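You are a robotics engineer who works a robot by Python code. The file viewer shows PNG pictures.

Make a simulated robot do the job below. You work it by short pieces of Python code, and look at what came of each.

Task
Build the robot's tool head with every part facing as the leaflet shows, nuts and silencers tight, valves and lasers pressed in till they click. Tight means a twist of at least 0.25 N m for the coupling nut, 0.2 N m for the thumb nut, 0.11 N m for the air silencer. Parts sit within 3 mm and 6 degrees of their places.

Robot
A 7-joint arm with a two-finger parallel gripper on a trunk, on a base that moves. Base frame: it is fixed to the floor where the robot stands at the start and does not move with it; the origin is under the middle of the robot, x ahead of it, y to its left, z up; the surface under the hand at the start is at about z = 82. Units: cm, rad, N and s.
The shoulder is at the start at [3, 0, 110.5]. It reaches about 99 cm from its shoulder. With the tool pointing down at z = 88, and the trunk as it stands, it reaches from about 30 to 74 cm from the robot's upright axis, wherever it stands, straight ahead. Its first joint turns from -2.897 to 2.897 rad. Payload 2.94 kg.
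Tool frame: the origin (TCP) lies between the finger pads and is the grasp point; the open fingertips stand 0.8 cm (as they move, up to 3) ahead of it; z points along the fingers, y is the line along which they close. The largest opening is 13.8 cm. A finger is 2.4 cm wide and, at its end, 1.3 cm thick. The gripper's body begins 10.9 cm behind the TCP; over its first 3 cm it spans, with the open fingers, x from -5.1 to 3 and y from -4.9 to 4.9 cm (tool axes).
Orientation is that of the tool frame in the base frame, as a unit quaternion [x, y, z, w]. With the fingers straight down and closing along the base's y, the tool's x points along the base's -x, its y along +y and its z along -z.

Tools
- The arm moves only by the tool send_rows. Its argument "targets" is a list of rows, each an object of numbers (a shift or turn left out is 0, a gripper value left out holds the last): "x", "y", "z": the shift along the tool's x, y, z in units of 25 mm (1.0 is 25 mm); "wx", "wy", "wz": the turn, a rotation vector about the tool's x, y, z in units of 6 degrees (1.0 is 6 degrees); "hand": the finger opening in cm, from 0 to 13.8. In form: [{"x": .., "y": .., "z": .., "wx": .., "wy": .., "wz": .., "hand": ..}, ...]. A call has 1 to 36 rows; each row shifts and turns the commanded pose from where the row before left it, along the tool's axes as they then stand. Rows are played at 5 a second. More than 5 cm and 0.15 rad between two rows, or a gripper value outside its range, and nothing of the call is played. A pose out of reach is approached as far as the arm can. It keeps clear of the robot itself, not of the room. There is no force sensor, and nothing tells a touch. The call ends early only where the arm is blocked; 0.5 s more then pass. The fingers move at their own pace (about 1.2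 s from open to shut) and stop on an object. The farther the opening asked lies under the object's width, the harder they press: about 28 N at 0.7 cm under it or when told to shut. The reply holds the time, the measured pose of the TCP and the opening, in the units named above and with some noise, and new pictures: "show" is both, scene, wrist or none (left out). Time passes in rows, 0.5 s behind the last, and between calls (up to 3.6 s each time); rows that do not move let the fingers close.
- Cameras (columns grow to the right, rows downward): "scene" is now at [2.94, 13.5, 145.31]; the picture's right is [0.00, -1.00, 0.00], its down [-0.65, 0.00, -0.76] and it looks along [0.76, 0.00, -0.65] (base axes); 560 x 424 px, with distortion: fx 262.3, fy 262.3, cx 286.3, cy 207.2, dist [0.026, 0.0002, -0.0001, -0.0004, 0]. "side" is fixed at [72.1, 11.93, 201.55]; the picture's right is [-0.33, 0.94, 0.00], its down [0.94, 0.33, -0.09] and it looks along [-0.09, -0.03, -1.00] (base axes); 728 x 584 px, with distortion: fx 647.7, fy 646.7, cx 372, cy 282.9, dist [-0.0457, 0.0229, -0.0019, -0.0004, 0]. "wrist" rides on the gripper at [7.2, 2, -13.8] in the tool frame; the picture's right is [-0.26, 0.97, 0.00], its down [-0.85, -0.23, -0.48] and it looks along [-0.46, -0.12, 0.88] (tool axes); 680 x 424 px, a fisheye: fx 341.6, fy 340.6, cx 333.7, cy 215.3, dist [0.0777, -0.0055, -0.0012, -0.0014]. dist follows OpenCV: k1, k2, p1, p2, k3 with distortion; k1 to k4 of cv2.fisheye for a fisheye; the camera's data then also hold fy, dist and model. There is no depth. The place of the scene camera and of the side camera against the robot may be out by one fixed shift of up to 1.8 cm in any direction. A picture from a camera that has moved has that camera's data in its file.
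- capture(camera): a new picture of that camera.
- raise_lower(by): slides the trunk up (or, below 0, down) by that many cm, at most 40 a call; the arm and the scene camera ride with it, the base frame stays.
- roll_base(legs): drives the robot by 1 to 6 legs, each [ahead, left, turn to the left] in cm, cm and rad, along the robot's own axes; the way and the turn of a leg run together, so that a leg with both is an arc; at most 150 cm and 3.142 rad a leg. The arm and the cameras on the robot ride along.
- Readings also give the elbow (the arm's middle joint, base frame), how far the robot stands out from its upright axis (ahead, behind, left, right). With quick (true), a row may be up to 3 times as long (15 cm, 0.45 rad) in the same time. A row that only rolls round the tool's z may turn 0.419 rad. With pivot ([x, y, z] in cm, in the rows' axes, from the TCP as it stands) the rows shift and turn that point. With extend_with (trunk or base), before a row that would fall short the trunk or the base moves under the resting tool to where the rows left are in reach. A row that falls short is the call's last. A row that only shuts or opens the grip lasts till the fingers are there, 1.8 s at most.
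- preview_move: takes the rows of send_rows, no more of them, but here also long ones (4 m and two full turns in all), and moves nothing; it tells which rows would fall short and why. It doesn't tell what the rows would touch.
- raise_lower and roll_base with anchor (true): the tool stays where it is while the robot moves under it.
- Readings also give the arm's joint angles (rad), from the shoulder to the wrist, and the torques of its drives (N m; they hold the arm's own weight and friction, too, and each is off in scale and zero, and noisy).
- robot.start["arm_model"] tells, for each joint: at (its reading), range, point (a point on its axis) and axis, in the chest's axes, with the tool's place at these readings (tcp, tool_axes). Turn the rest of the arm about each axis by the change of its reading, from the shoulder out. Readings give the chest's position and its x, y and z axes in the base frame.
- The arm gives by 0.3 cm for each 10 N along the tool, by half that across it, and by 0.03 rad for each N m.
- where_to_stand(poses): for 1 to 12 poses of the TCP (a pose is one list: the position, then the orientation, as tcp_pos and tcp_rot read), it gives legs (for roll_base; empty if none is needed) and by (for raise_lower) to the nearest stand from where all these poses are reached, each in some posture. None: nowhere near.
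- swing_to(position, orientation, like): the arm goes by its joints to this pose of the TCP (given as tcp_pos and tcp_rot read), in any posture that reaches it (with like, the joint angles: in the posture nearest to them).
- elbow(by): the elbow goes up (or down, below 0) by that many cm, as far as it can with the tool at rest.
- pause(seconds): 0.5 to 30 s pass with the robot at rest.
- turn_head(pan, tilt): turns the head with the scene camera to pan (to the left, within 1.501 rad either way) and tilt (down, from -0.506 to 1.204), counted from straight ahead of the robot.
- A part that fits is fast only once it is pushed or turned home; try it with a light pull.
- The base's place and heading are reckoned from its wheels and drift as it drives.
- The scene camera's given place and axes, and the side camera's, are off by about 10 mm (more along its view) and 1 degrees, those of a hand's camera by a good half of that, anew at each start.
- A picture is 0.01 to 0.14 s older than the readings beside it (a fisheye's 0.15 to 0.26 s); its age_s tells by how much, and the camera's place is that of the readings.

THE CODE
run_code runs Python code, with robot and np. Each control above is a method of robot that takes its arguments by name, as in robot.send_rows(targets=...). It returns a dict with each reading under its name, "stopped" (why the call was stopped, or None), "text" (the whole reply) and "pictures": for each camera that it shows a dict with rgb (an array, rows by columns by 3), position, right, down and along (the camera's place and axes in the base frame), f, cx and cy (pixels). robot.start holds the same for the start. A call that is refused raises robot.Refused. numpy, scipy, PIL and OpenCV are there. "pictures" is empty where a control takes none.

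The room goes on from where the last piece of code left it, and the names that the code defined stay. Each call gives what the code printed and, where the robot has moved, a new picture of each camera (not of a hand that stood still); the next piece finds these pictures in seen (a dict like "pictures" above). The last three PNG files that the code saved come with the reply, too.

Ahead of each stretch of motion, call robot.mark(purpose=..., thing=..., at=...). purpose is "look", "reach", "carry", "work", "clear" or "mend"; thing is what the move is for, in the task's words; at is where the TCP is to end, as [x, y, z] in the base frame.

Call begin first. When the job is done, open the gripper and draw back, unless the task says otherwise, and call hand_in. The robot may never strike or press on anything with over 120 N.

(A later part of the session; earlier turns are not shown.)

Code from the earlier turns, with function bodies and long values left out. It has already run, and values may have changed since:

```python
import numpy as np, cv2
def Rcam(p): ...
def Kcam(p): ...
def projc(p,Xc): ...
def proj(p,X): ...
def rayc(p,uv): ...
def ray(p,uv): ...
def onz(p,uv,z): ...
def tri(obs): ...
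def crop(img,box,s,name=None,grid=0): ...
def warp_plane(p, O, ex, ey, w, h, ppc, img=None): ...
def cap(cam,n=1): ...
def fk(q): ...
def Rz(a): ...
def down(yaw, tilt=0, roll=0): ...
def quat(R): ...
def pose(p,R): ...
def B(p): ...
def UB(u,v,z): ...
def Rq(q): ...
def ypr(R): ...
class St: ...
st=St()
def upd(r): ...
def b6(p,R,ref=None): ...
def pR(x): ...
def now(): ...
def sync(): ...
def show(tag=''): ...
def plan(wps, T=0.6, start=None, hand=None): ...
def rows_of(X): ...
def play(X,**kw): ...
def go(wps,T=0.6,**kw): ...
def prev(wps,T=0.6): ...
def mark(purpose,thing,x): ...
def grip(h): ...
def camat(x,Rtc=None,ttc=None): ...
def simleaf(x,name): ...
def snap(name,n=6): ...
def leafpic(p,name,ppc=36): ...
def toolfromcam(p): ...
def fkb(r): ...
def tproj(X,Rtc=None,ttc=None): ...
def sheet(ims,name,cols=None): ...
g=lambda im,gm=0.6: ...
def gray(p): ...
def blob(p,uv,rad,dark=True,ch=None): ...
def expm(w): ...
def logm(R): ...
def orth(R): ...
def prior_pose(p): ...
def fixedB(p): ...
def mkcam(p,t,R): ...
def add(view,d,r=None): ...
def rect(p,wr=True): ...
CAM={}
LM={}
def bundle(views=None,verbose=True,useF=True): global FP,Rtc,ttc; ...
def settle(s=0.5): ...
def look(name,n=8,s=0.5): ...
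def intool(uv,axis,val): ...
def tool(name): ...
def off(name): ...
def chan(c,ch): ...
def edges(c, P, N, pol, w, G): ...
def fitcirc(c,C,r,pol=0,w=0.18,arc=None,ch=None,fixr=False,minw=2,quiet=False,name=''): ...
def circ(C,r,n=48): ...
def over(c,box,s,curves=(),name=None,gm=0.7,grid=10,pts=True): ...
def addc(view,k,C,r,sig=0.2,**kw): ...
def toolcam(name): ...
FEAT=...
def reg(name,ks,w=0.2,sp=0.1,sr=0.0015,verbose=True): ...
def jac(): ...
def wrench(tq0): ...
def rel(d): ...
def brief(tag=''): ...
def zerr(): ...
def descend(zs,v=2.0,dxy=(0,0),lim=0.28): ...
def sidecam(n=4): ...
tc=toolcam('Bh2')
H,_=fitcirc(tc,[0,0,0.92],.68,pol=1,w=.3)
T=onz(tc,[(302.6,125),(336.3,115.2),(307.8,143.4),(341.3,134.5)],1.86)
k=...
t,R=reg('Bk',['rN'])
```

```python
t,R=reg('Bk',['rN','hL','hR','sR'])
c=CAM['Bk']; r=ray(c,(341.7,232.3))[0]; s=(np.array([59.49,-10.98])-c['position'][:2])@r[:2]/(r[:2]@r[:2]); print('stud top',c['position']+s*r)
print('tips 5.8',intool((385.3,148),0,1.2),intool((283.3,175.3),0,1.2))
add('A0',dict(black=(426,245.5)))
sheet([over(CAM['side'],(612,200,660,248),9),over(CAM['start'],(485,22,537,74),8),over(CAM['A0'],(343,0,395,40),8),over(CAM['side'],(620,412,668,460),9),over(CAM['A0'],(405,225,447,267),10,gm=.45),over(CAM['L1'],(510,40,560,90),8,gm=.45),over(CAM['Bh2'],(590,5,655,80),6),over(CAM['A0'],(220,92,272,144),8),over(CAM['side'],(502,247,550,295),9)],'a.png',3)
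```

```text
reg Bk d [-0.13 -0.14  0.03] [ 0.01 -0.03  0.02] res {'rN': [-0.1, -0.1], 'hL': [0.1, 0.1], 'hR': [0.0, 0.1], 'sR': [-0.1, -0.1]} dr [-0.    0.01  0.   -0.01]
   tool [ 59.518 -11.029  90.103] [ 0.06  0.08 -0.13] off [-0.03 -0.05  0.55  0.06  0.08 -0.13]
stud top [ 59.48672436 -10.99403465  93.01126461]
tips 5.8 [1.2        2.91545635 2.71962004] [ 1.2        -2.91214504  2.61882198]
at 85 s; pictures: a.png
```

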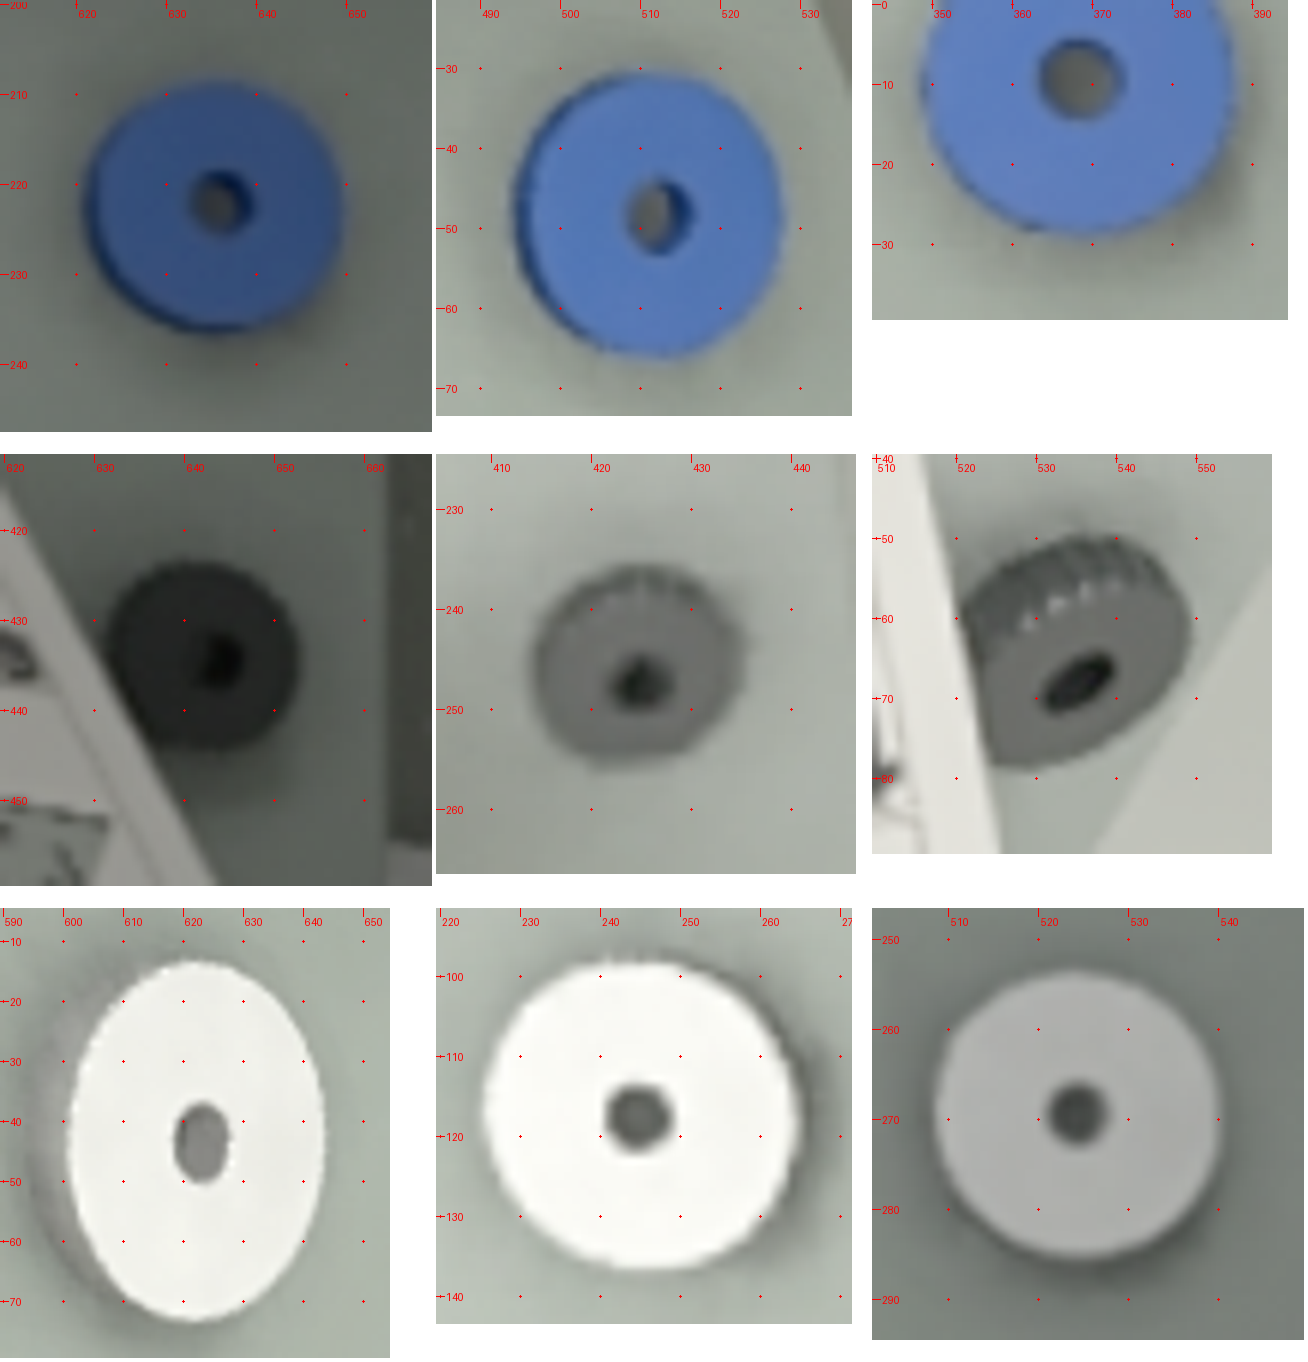

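```python
add('side',dict(blue=(636.2,222),black=(644,434.6))); add('start',dict(blue=(512.4,48.4))); add('A0',dict(blue=(368.6,9.4),black=(425,247.5))); add('L1',dict(black=(535.2,68.3)))
add('Bh2',dict(white=(623.1,43.5))); addc('Bh2','rN',*FEAT['rN'][:2],pol=1);addc('Bh2','sR',*FEAT['sR'][:2],pol=1)
for k in('rN','hL','hR','sR'): addc('Bk',k,*FEAT[k][:2],pol=1,quiet=True)
bundle(verbose=False); print(ttc,{k:LM[k].round(2) for k in('blue','black','white','nut1','rN','hL','hR','sR','dL')})
fitcirc(CAM['start'],LM['blue'],2.6,pol=0,w=.3,ch=(1,0,-1),arc=[(0,180)]);fitcirc(CAM['A0'],LM['white'],2.8,pol=-1,w=.3)
mark('clear','brown coupling body',[59.5,-11,97])
x=st.c.copy()
go([(rel([0,0,.5]),1.5,7.2),(np.r_[x[:2],97.5,0,0,0],12)],T=0.4)
b=LM['blue']
mark('reach','blue disc',[b[0],b[1],85])
wp=[([54,12,98,10,0,0],20,7.8),([b[0],b[1],90,20,0,0],18)]
prev(wp); go(wp); c=look('U1'); show()
over(c,(200,60,480,300),5,[circ(b,2.6)],'a.png')
```

```text
circ Bh2:rN [53.984 -4.571 87.6  ] dia 2.261 n 72 mad 0.011
circ Bh2:sR [ 64.014 -24.832  87.36 ] dia 1.062 n 72 mad 0.01
[  7.29828888   1.70415186 -15.0378549 ] {'blue': array([47.12, 38.76, 82.95]), 'black': array([85.86, 39.8 , 83.69]), 'white': array([56.75, 17.99, 83.19]), 'nut1': array([45.6 , 27.65, 83.72]), 'rN': array([54.  , -4.55, 87.69]), 'hL': array([65.5 , -8.42, 85.96]), 'hR': array([ 65.51, -13.43,  85.94]), 'sR': array([ 64.01, -24.82,  87.35]), 'dL': array([59.51, -9.04, 85.94])}
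circ  [47.155 38.721 82.953] dia 5.195 n 45 mad 0.005
circ  [56.752 18.002 83.185] dia 5.771 n 72 mad 0.014
17 rows: every row is in reach
 t 91.3 at [47.07, 38.77, 90.0, 20.04, 0.04, 0.11] err [-0.05, 0.01, -0.0, 0.04, 0.04, 0.11] w 7.69 stop None
   q [-0.1, 0.55, 1.04, 2.19, -0.69, 0.78, 1.25] tq [0.75, -11.32, 3.32, -5.09, 0.17, -0.3, -0.06] chest z 110.35
at 91 s; pictures: scene, wrist, side, a.png
```

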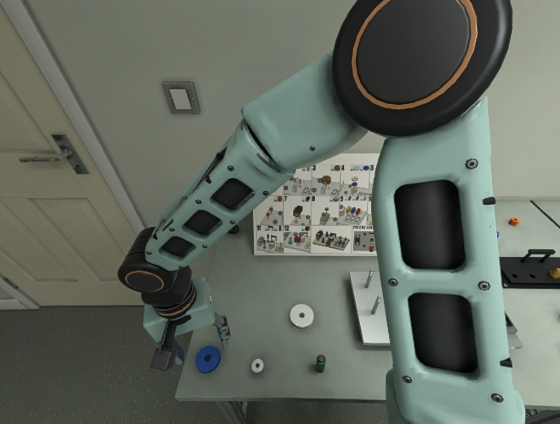

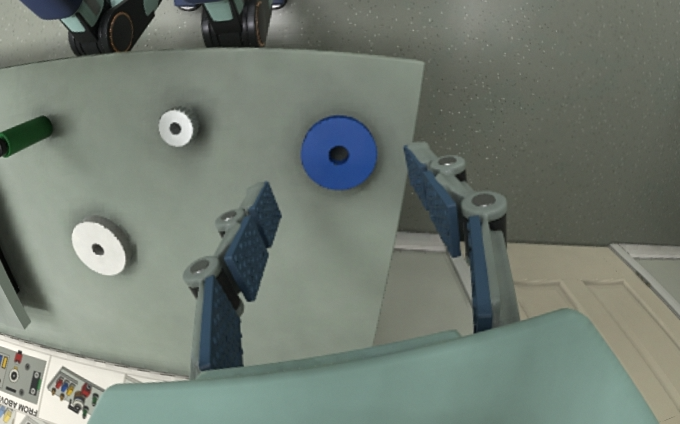

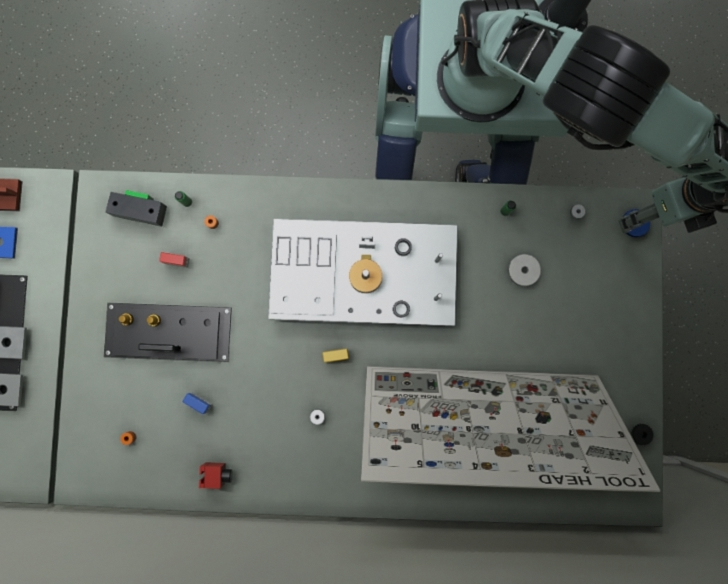

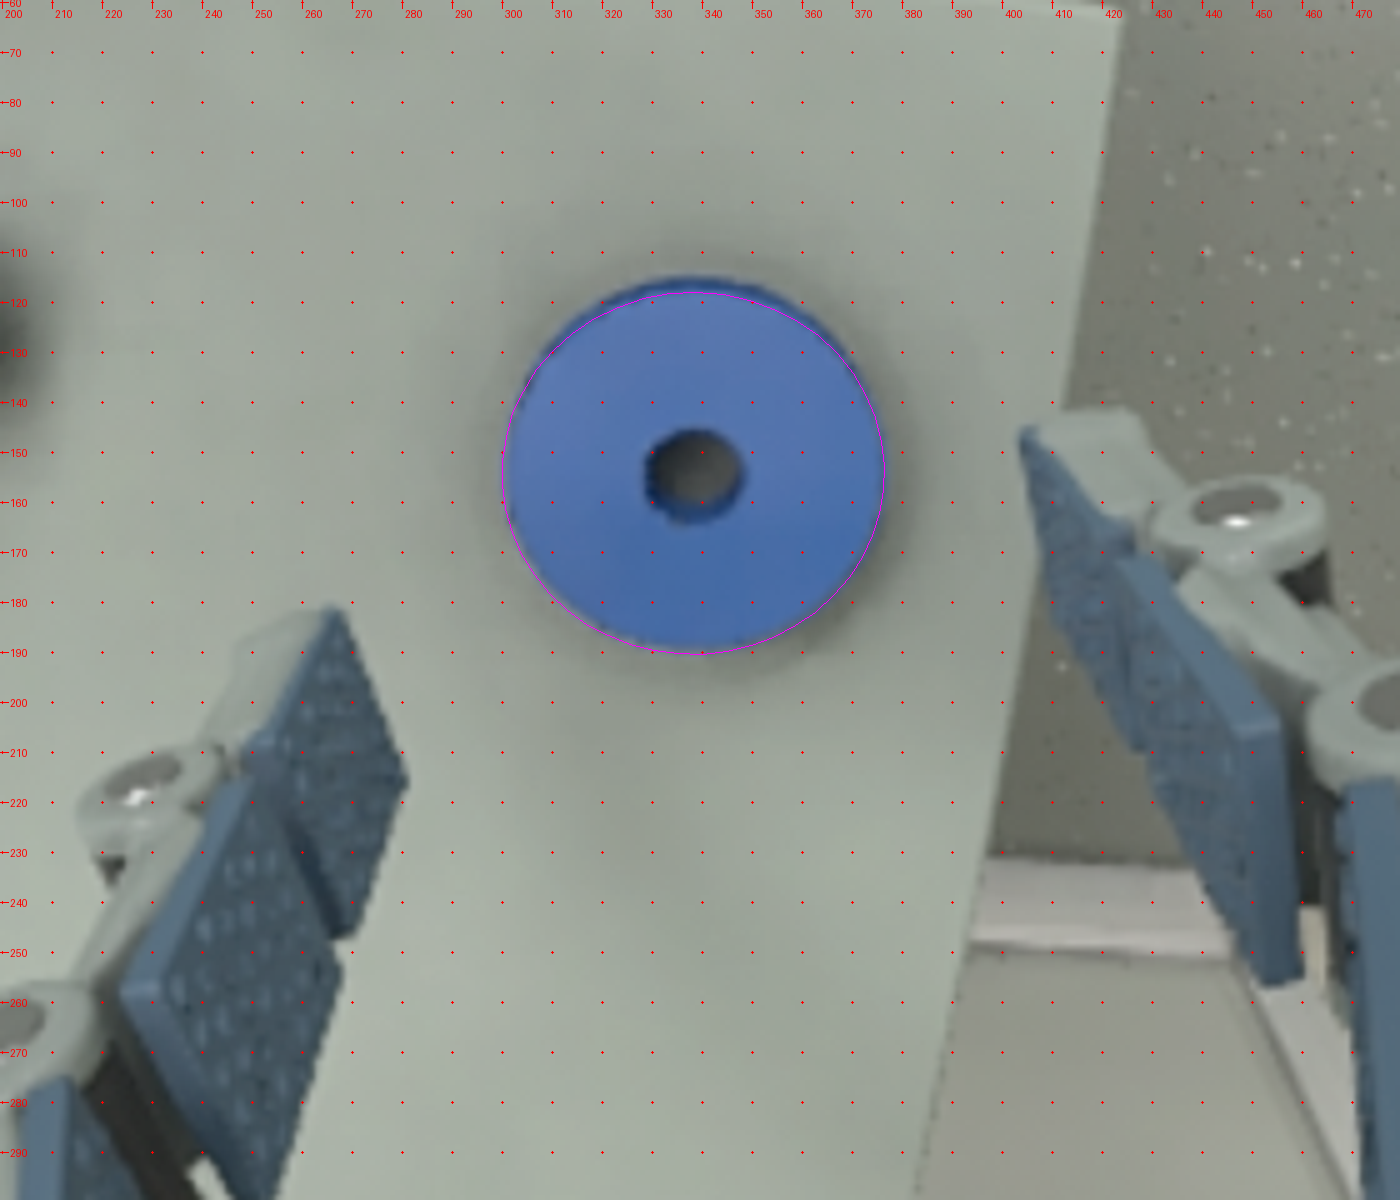

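```python
c=CAM['U1']
C,_=addc('U1','blue',b,.69,pol=1,ch=(0,0,1)); addc('U1','white',onz(c,(97.5,249.5),83.19),.68,pol=1,w=.3); addc('U1','nut1',onz(c,(175.5,128.5),83.72),.45,pol=1,w=.25)
add('U1',dict(bNL=(424.3,61.2))); add('side',dict(bNL=(662.3,188.8)))
bundle(verbose=False); c=CAM['U1']; print({k:LM[k].round(2) for k in('blue','white','nut1','bNL')},off('U1').round(2))
r=ray(c,(338,114.4))[0]
for z in(81.8,82,82.2): print(z,np.linalg.norm(onz(c,(338,114.4),z)[:2]-LM['blue'][:2]))
b=LM['blue']
def reach_down(x,v=6,tol=.3):
    go([(x,v)]); e=now()-st.c; show()
    return np.abs(e[:3]).max()<tol
ok=reach_down(np.array([b[0]+.03,b[1],85.05,20,0,0])); c=look('U2',s=0)
over(c,(200,60,480,300),5,[circ(b,2.6)],'a.png')
```

```text
circ U1:blue [47.07  38.763 82.953] dia 1.371 n 72 mad 0.009
circ U1:white [56.641 18.086 83.19 ] dia 1.268 n 72 mad 0.011
circ U1:nut1 [45.511 27.708 83.72 ] dia 0.834 n 72 mad 0.009
{'blue': array([47.11, 38.76, 82.97]), 'white': array([56.74, 18.  , 83.16]), 'nut1': array([45.58, 27.65, 83.66]), 'bNL': array([40.36, 43.79, 82.4 ])} [ 0.06 -0.01  0.04 -0.04 -0.01  0.12]
81.8 2.5480958221380092
82 2.589871441833723
82.2 2.631649679181204
 t 93.1 at [47.01, 38.63, 85.16, 20.04, -0.0, 0.0] err [-0.13, -0.13, 0.11, 0.04, -0.0, 0.0] w 7.69 stop None
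   q [-0.22, 0.63, 0.89, 2.21, -0.82, 0.67, 1.35] tq [0.62, -12.86, 3.45, -4.05, 0.08, -0.31, -0.06] chest z 110.35
at 93 s; pictures: scene, wrist, side, a.png
```

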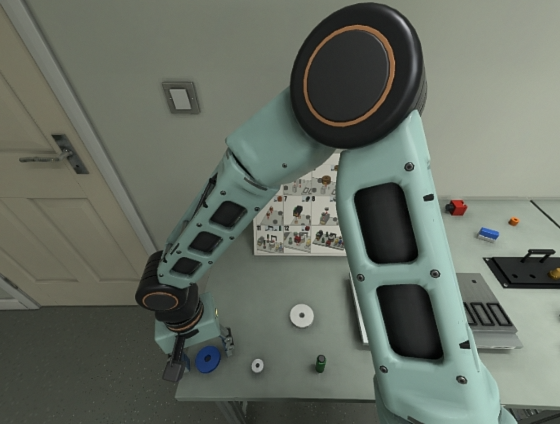

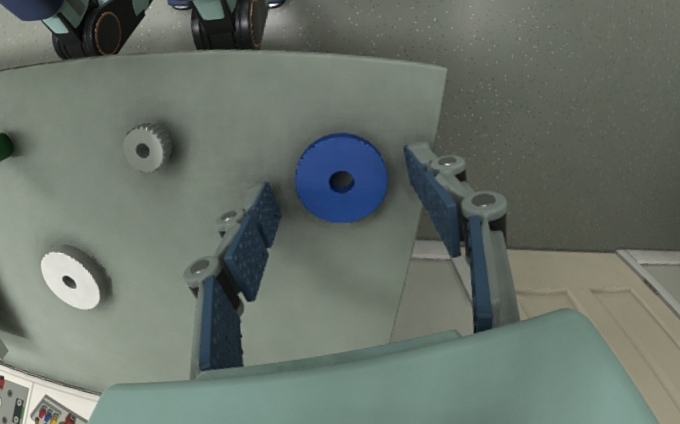

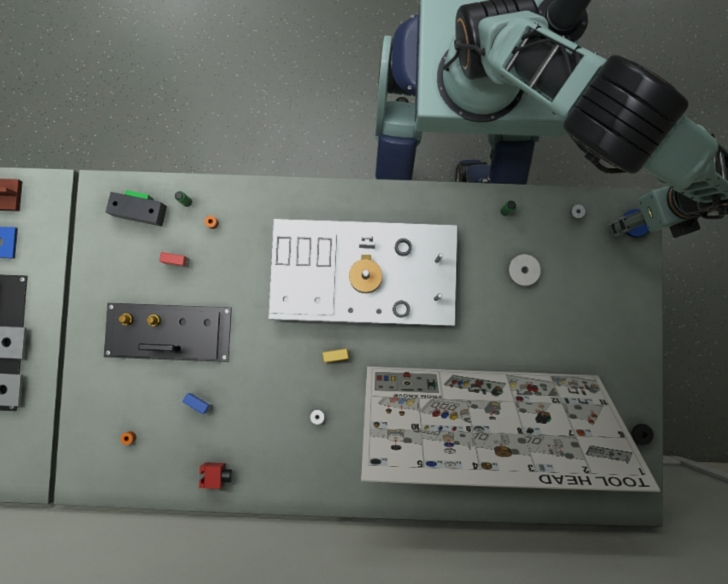

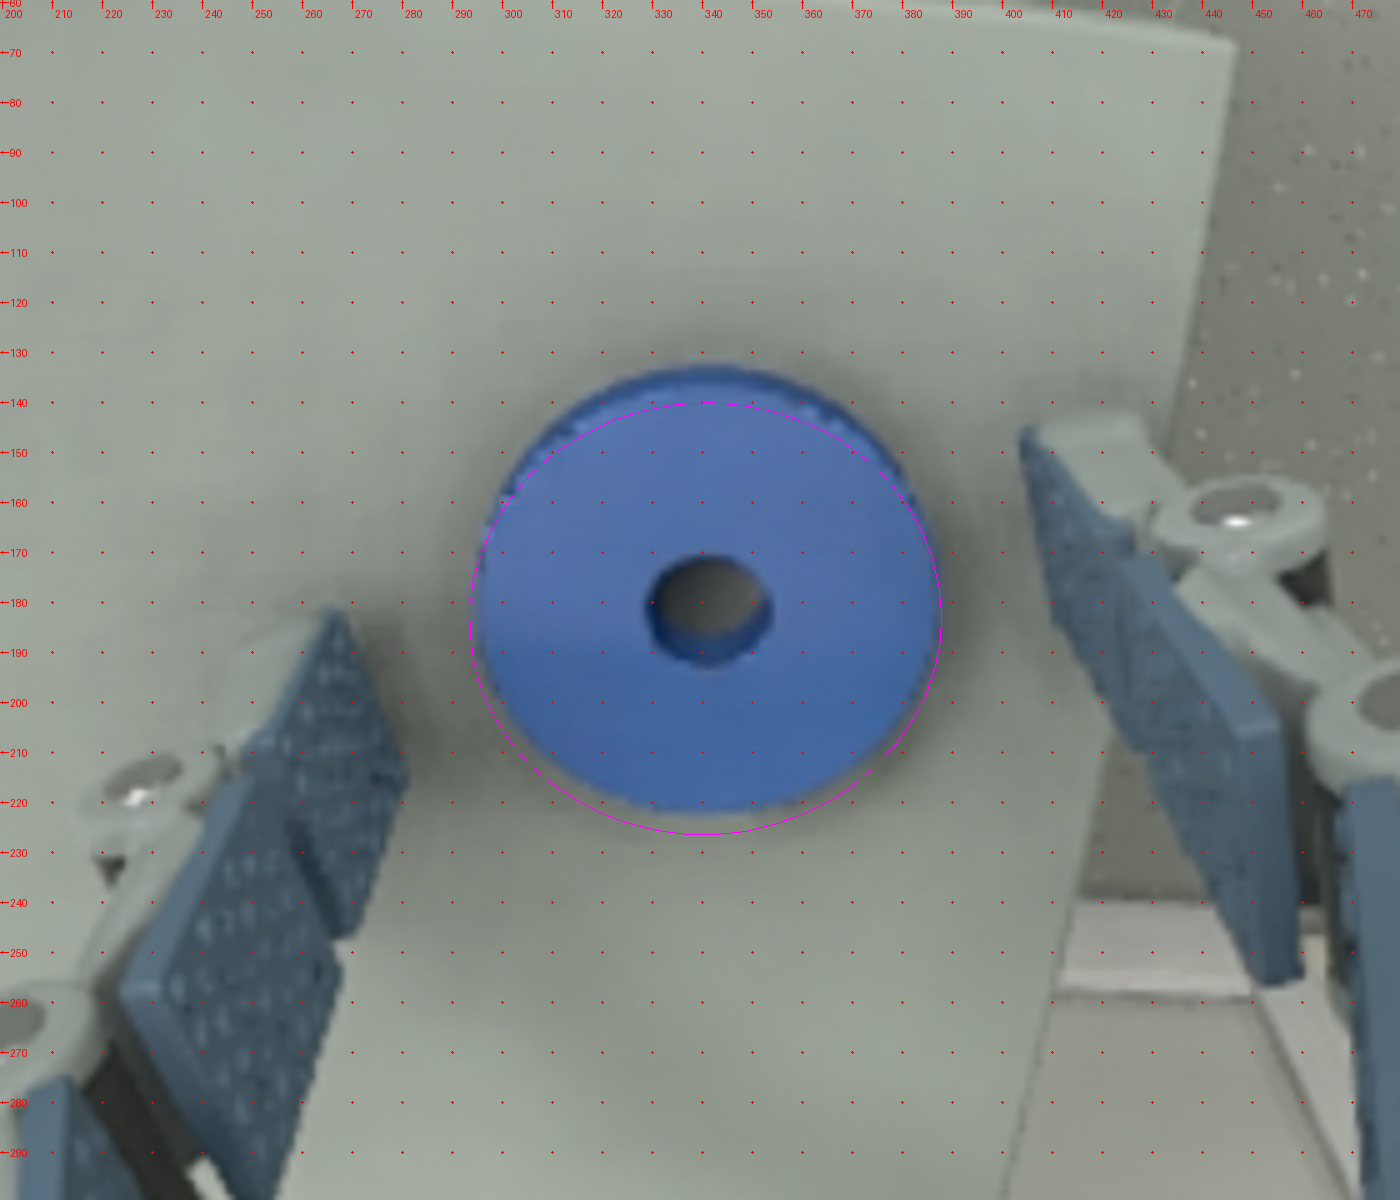

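```python
grip(4.3); show('grip'); c=look('Ug'); show()
t,R=tool('Ug'); zt=t[2]-82.97; print('top in tool z',zt)
tc=toolcam('Ug')
H,_=fitcirc(tc,[0,0,zt],.69,pol=1,w=.3,ch=(0,0,1)); fitcirc(tc,H,2.58,pol=-1,w=.25,arc=[(130,230)],ch=(-1,0,1))
over(tc,(240,90,440,270),6,[circ(H,2.6),circ(H,.69)],'a.png')
```

```text
grip t 93.9 at [47.0, 38.63, 85.17, 20.04, -0.07, 0.15] err [-0.14, -0.13, 0.12, 0.04, -0.07, 0.15] w 5.15 stop None
   q [-0.22, 0.63, 0.89, 2.22, -0.82, 0.67, 1.35] tq [1.24, -12.42, 3.14, -4.13, 0.13, -0.18, -0.03] chest z 110.35
 t 94.4 at [47.0, 38.63, 85.17, 20.04, -0.07, 0.15] err [-0.14, -0.13, 0.12, 0.04, -0.07, 0.15] w 5.15 stop None
   q [-0.22, 0.63, 0.89, 2.22, -0.82, 0.67, 1.35] tq [0.53, -12.74, 3.33, -4.09, 0.12, -0.17, -0.03] chest z 110.35
top in tool z 2.1656251797652146
circ  [ 0.058 -0.004  2.166] dia 1.366 n 72 mad 0.01
circ  [ 0.057 -0.004  2.166] dia 5.152 n 25 mad 0.005
at 94 s; pictures: scene, wrist, side, a.png
```

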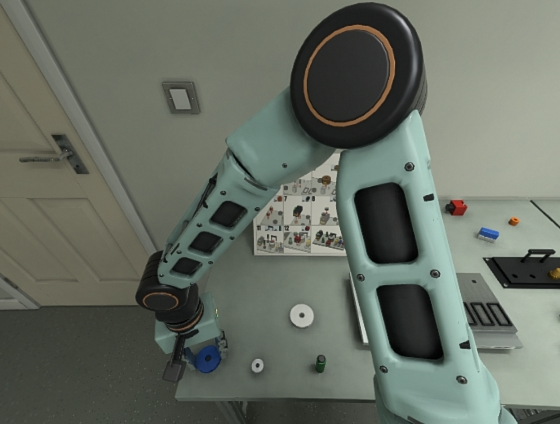

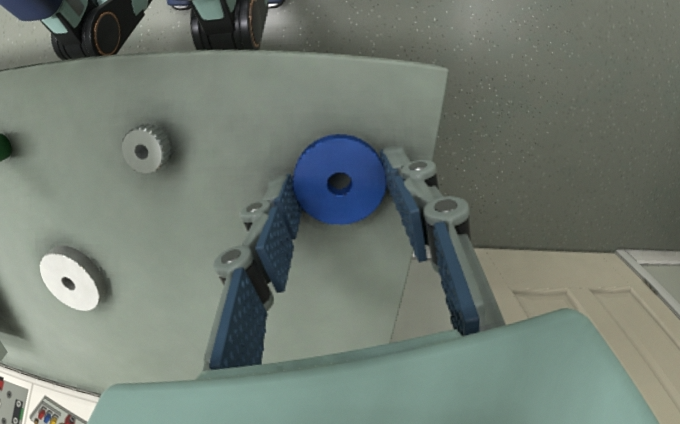

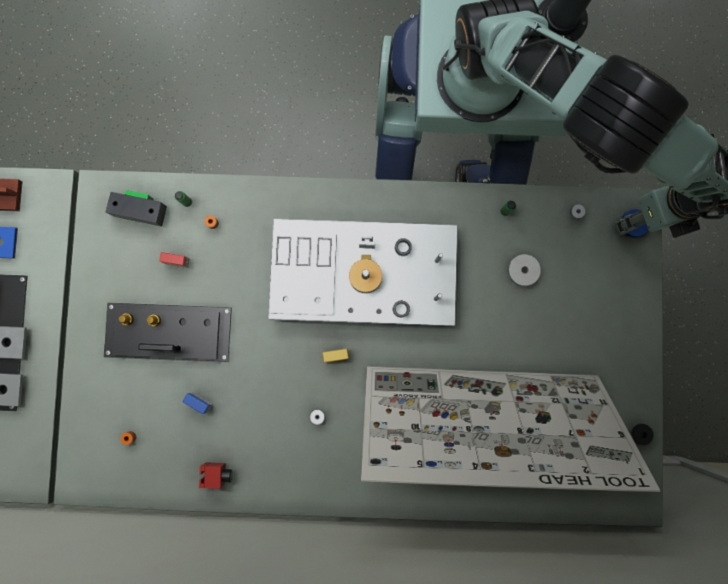

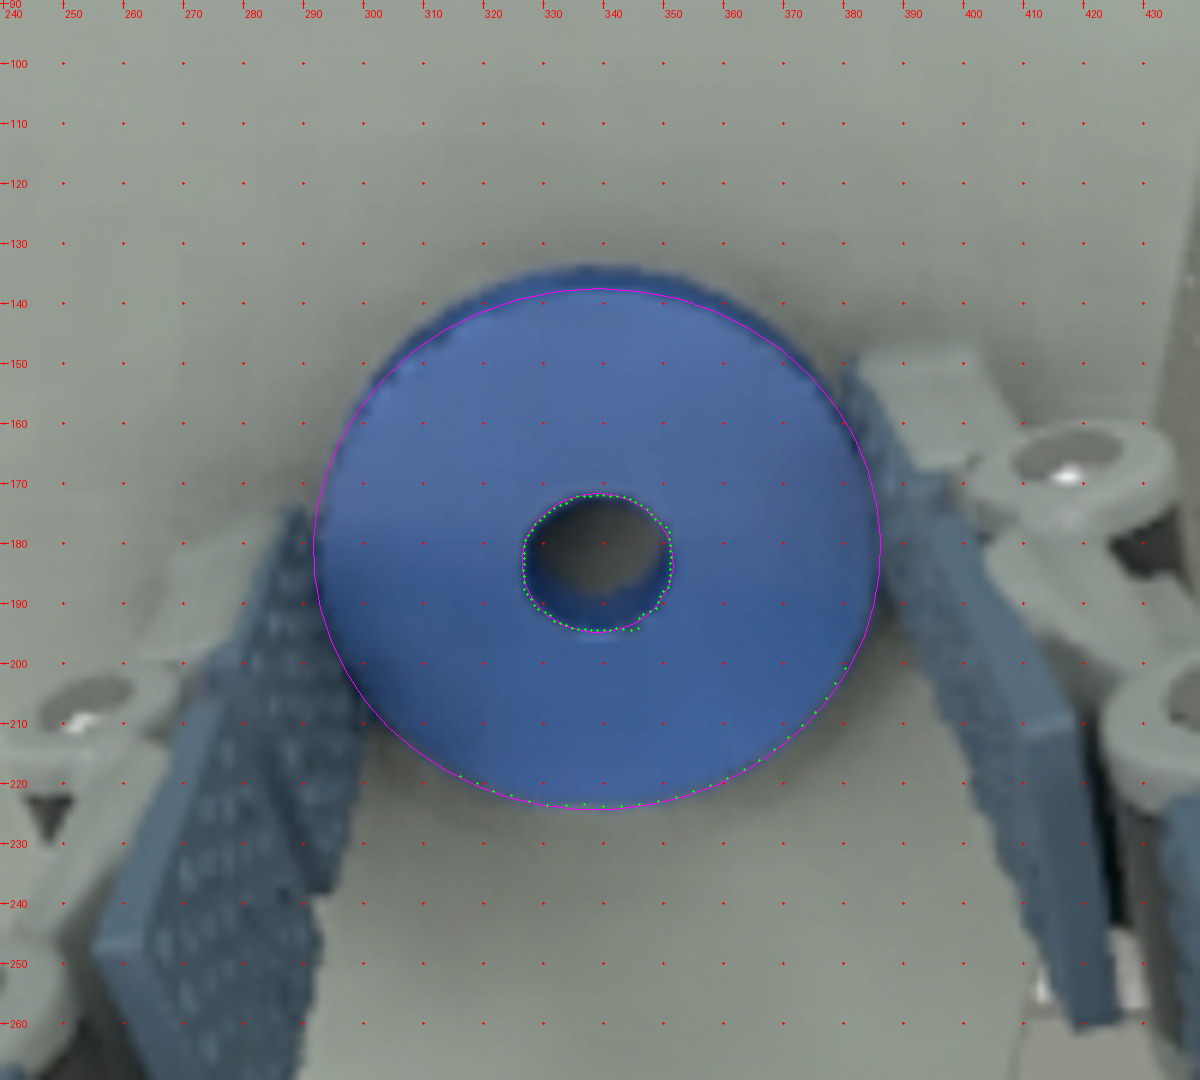

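```python
STUD=np.array([59.49,-10.98])
mark('carry','blue disc',[59.5,-11,92.3])
go([(rel([0,0,4]),8),([52,22,97.8,12,0,0],18),([59.52,-10.95,97.8,0,0,0],18),([59.52,-10.95,96.65,0,0,0],4)]); c=look('Uh'); show()
t,R=reg('Uh',['rN','sR'],w=.3)
tc=toolcam('Uh'); H,_=fitcirc(tc,[0,0,zt],.69,pol=0,w=.2,ch=(-1,0,1)); H2,_=fitcirc(tc,H,2.58,pol=-1,w=.25,arc=[(130,230)],ch=(-1,0,1))
bore=t+R@np.r_[H2[:2],3.1]; print('bore',bore)
over(CAM['Uh'],(180,0,520,300),4,[circ(FEAT[k][0],FEAT[k][1]) for k in FEAT],'a.png',grid=20)
```

```text
t 99.7 at [59.58, -10.88, 96.84, 0.06, -0.11, 0.02] err [0.06, 0.07, 0.19, 0.06, -0.11, 0.02] w 5.15 stop None
   q [1.65, 0.71, 1.48, 2.13, -0.81, 1.11, 0.25] tq [0.82, -9.84, 5.07, -5.61, 0.12, -0.24, -0.06] chest z 110.54
reg Uh d [-0.02 -0.11 -0.02] [-0.01  0.   -0.03] res {'rN': [-0.0, 0.0], 'sR': [-0.0, -0.1]} dr [ 0.01 -0.01]
   tool [ 59.544 -11.035  96.813] [ 0.05 -0.19  0.03] off [ 0.02 -0.08  0.16  0.05 -0.19  0.03]
circ  [ 0.06  -0.002  2.166] dia 1.344 n 66 mad 0.013
circ  [ 0.016 -0.005  2.166] dia 5.048 n 25 mad 0.005
bore [ 59.51799403 -11.03844462  93.71325782]
at 100 s; pictures: scene, wrist, side, a.png
```

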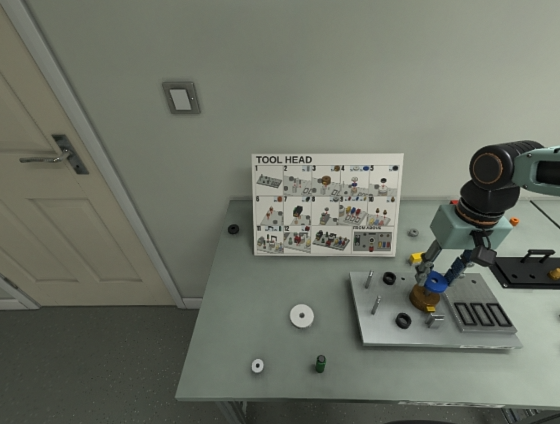

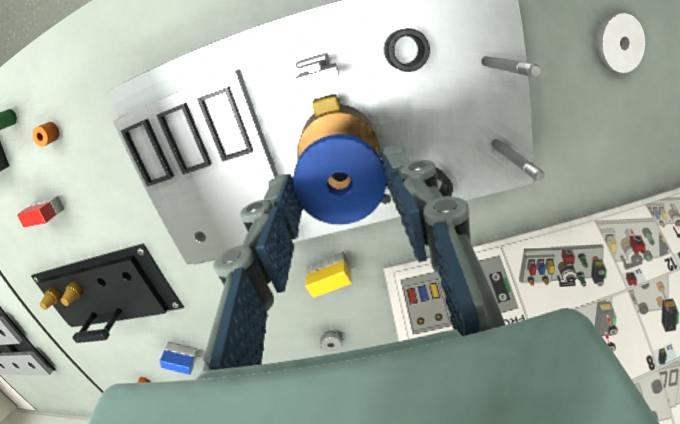

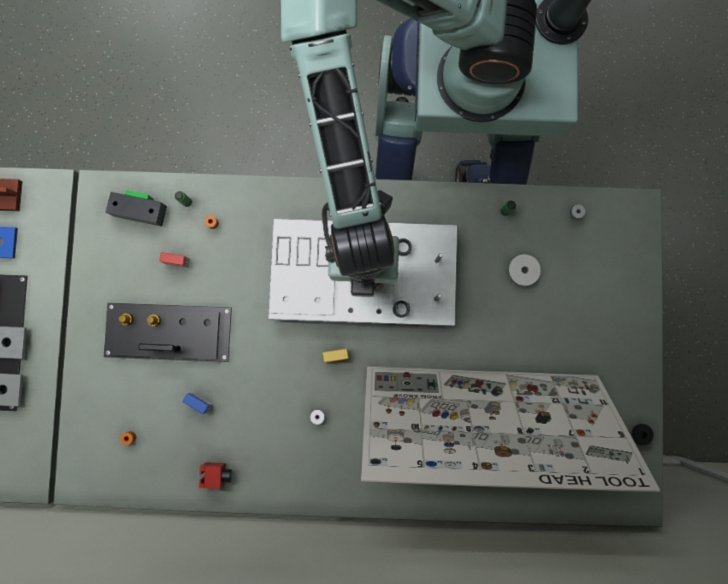

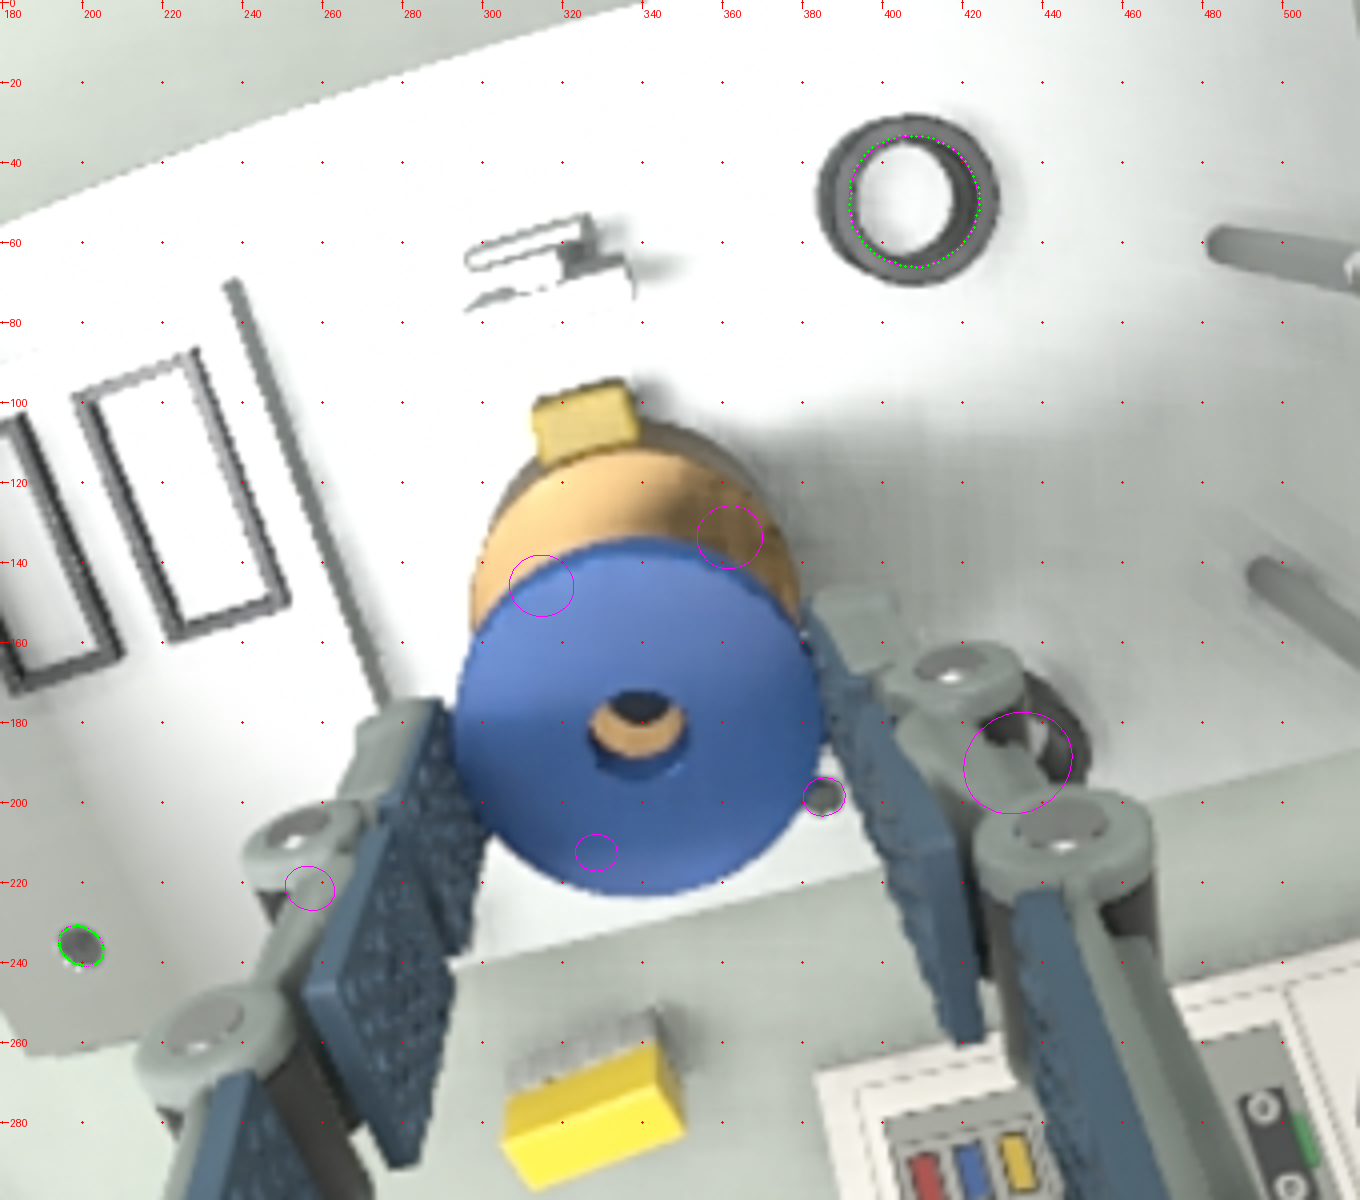

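```python
TQ0=st.tq.copy()
k=descend([95.45],dxy=(.0,.05),lim=.38)
if k is None: k=descend([91.95],v=3.5)
c=look('Uk'); t,R=reg('Uk',['rN','hR','sR'],w=.3)
tc=toolcam('Uk'); H,_=fitcirc(tc,[0,0,zt],2.58,pol=0,w=.25,arc=[(130,230)],ch=(-1,0,1))
```

```text
z95.45 at [59.58, -10.89, 95.64, 0.06] err [0.06, 0.01, 0.19, 0.06, -0.11, 0.02] w 5.15 F [2.6, -0.6, 0.1, 0.1, 0.8, -0.1] tq7 -0.11 
z91.95 at [59.45, -10.96, 92.25, 0.06] err [-0.07, -0.06, 0.3, 0.06, -0.23, 0.03] w 5.15 F [-1.3, -2.9, 5.3, 1.0, 0.1, 0.1] tq7 -0.12 
reg Uk d [-0.03 -0.09  0.01] [ 0.01 -0.02  0.  ] res {'rN': [-0.1, -0.1], 'hR': [0.1, 0.3], 'sR': [-0.0, -0.2]} dr [ 0. -0.  0.]
   tool [ 59.539 -11.     92.378] [ 0.1  -0.24  0.1 ] off [ 0.02 -0.1   0.43  0.1  -0.24  0.1 ]
circ  [ 0.025 -0.012  2.166] dia 5.069 n 25 mad 0.006
at 103 s; pictures: scene, wrist, side
```

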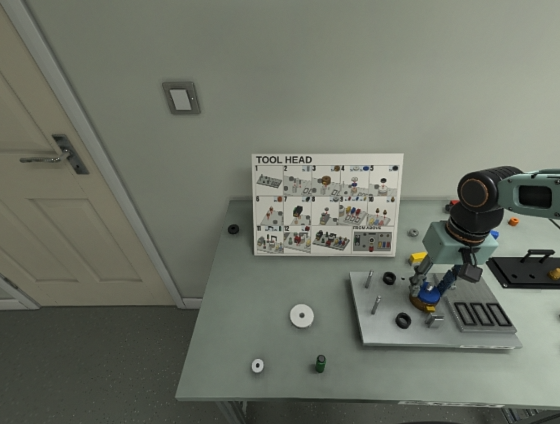

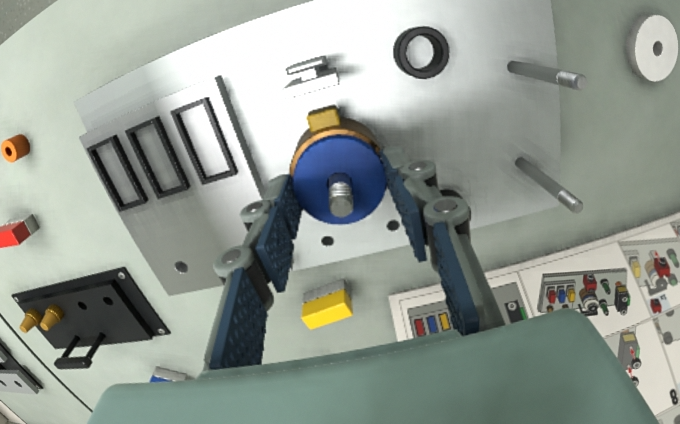

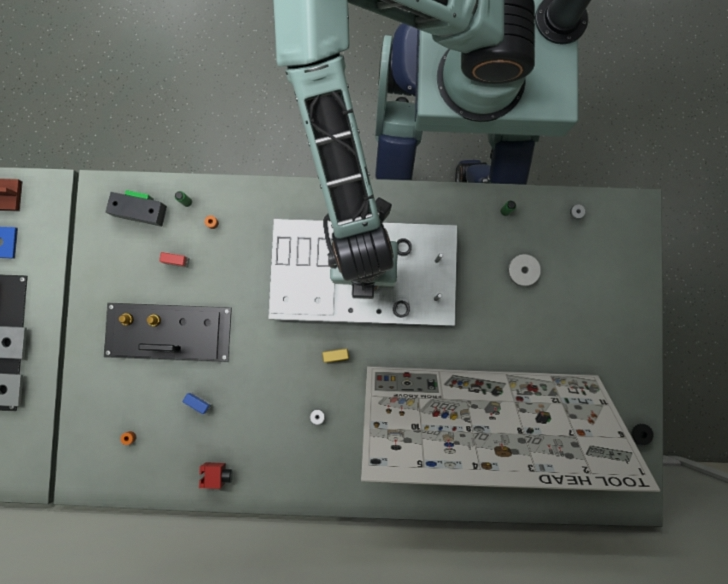

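```python
mark('clear','blue disc',[59.5,-11,97])
x=st.c.copy(); b=LM['white']
go([(rel([0,0,.35]),1.5,6.8),(np.r_[x[:2],97.3,0,0,0],12)],T=0.4)
mark('reach','white disc',[b[0],b[1],85.1])
go([([57.5,9,97.3,0,0,0],18,8.4),([b[0],b[1],91,0,0,0],16),([b[0]+.04,b[1]+.04,85.05,0,0,0],6)]); c=look('W2'); show()
t,R=tool('W2'); zt=t[2]-83.17; tc=toolcam('W2'); H,r=fitcirc(tc,[0,0,zt],.66,pol=1,w=.4)
e=now()-st.c
if np.abs(e[:3]).max()<.3 and abs(st.w-8.4)<.15 and np.hypot(*H[:2])<.3 and abs(r-.66)<.06:
    grip(4.9); c=look('Wg',s=0); show('grip'); tc=toolcam('Wg'); H,r=fitcirc(tc,[0,0,zt],.66,pol=1,w=.3)
over(tc,(240,90,440,270),6,[circ(H,2.9),circ(H,.66)],'a.png')
```

```text
t 108.6 at [56.61, 18.02, 85.29, 0.06, 0.02, 0.11] err [-0.17, -0.01, 0.24, 0.06, 0.02, 0.11] w 8.39 stop None
   q [0.56, 0.58, 1.01, 2.39, -0.91, 0.62, 1.17] tq [0.7, -10.88, 2.98, -3.66, 0.2, -0.19, -0.07] chest z 110.5
circ  [ 0.002 -0.007  2.095] dia 1.363 n 72 mad 0.013
grip t 109.3 at [56.61, 18.02, 85.24, 0.06, 0.02, 0.11] err [-0.17, -0.01, 0.19, 0.06, 0.02, 0.11] w 5.8 stop None
   q [0.56, 0.58, 1.0, 2.39, -0.91, 0.62, 1.17] tq [1.25, -10.27, 3.09, -3.87, 0.05, -0.24, -0.05] chest z 110.5
circ  [-0.006 -0.013  2.095] dia 1.354 n 72 mad 0.01
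at 109 s; pictures: scene, wrist, side, a.png
```

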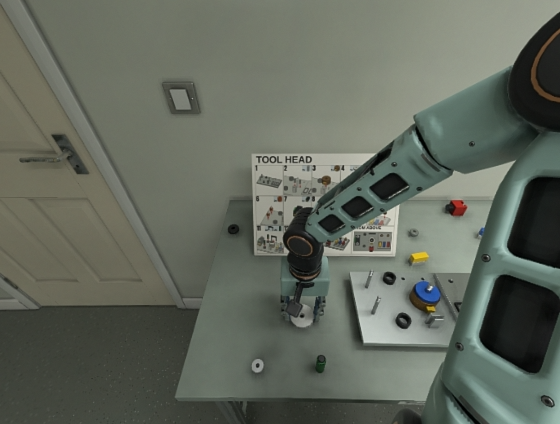

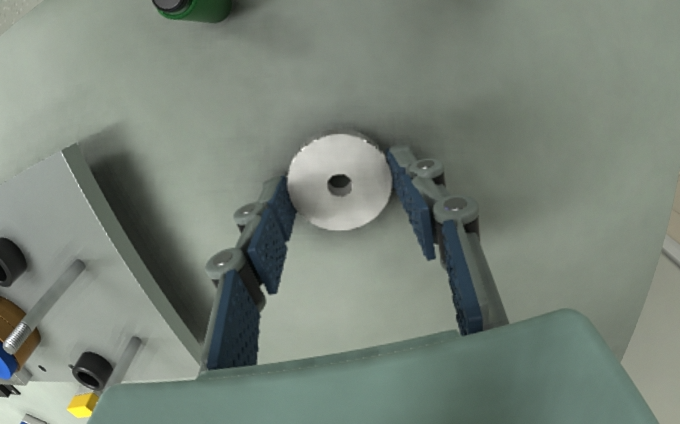

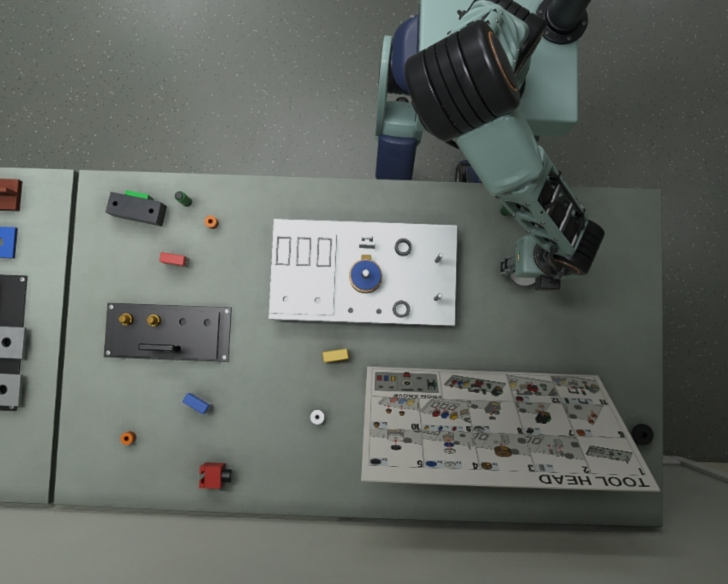

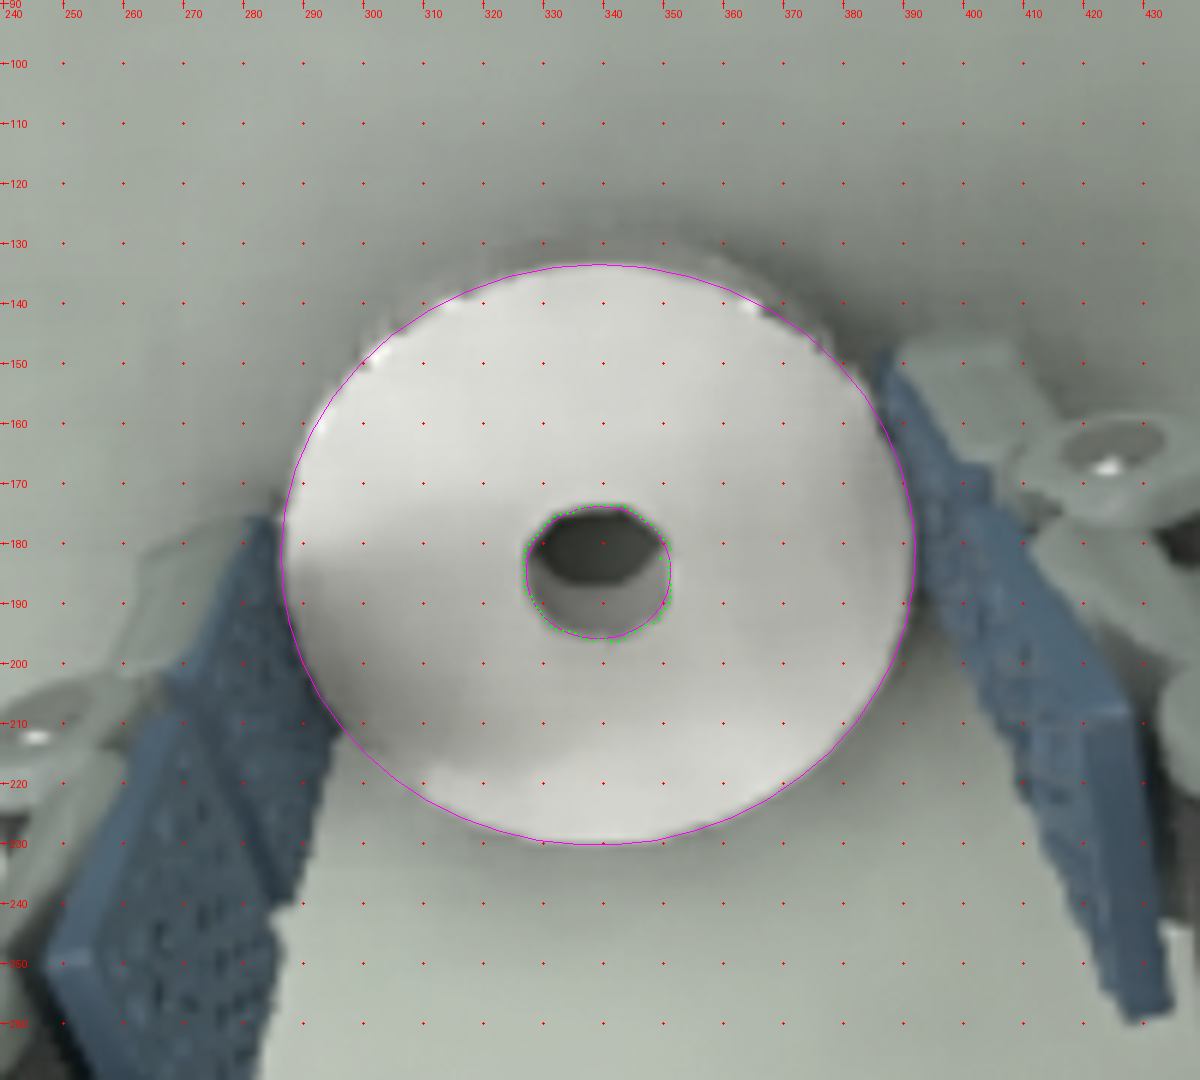

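```python
mark('carry','white disc',[59.5,-11,93.4])
go([(rel([0,0,5]),8),([57.3,12,97.9,0,0,0],16),([59.46,-10.92,97.9,0,0,0],16),([59.46,-10.92,96.75,0,0,0],4)]); c=look('Wh'); show()
t,R=reg('Wh',['rN','sR'],w=.3)
tc=toolcam('Wh'); H,r=fitcirc(tc,[0,0,zt],.67,pol=0,w=.15)
bore=t+R@np.r_[H[:2],3.27]; d=STUD-bore[:2]; print('bore',bore,d)
if np.hypot(*H[:2])<.08 and np.hypot(*d)<.25 and abs(st.w-5.8)<.1:
    TQ0=st.tq.copy()
    k=descend([95.6],dxy=d,lim=.38)
    if k is None: k=descend([93.1],v=3.5)
    c=look('Wk'); t,R=reg('Wk',['rN','sR'],w=.3)
over(CAM['Wh'],(180,0,520,300),4,[circ(FEAT[k][0],FEAT[k][1]) for k in FEAT],'a.png',grid=20)
```

```text
t 113.9 at [59.55, -10.92, 96.89, 0.06, -0.13, -0.1] err [0.09, -0.0, 0.14, 0.06, -0.13, -0.1] w 5.8 stop None
   q [1.65, 0.69, 1.48, 2.13, -0.8, 1.09, 0.24] tq [0.44, -9.79, 4.99, -5.75, 0.1, -0.22, -0.08] chest z 110.49
reg Wh d [-0.09 -0.07 -0.07] [ 0.02  0.02 -0.06] res {'rN': [-0.0, 0.1], 'sR': [-0.0, -0.2]} dr [ 0.01 -0.02]
   tool [ 59.493 -10.955  96.853] [ 0.04 -0.1  -0.02] off [ 0.03 -0.04  0.1   0.04 -0.1  -0.02]
circ  [-0.003 -0.01   2.095] dia 1.351 n 72 mad 0.01
bore [ 59.49103485 -10.96592956  93.58344999] [-0.00103485 -0.01407044]
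z95.6 at [59.47, -10.93, 95.81, 0.06] err [0.01, 0.0, 0.21, 0.06, -0.13, -0.1] w 5.8 F [-1.3, -1.2, 1.6, 0.3, -0.2, -0.0] tq7 0.0 
z93.1 at [59.44, -10.91, 93.36, 0.06] err [-0.02, 0.03, 0.26, 0.06, -0.11, 0.02] w 5.8 F [0.9, -0.9, 6.9, 0.1, 0.4, 0.1] tq7 -0.01 
reg Wk d [ 0.03 -0.1   0.02] [-0.01 -0.   -0.04] res {'rN': [0.0, 0.0], 'sR': [-0.1, -0.0]} dr [ 0.   -0.01]
   tool [ 59.498 -11.004  93.443] [ 0.08 -0.12  0.05] off [ 0.04 -0.07  0.34  0.08 -0.12  0.05]
at 117 s; pictures: scene, wrist, side, a.png
```

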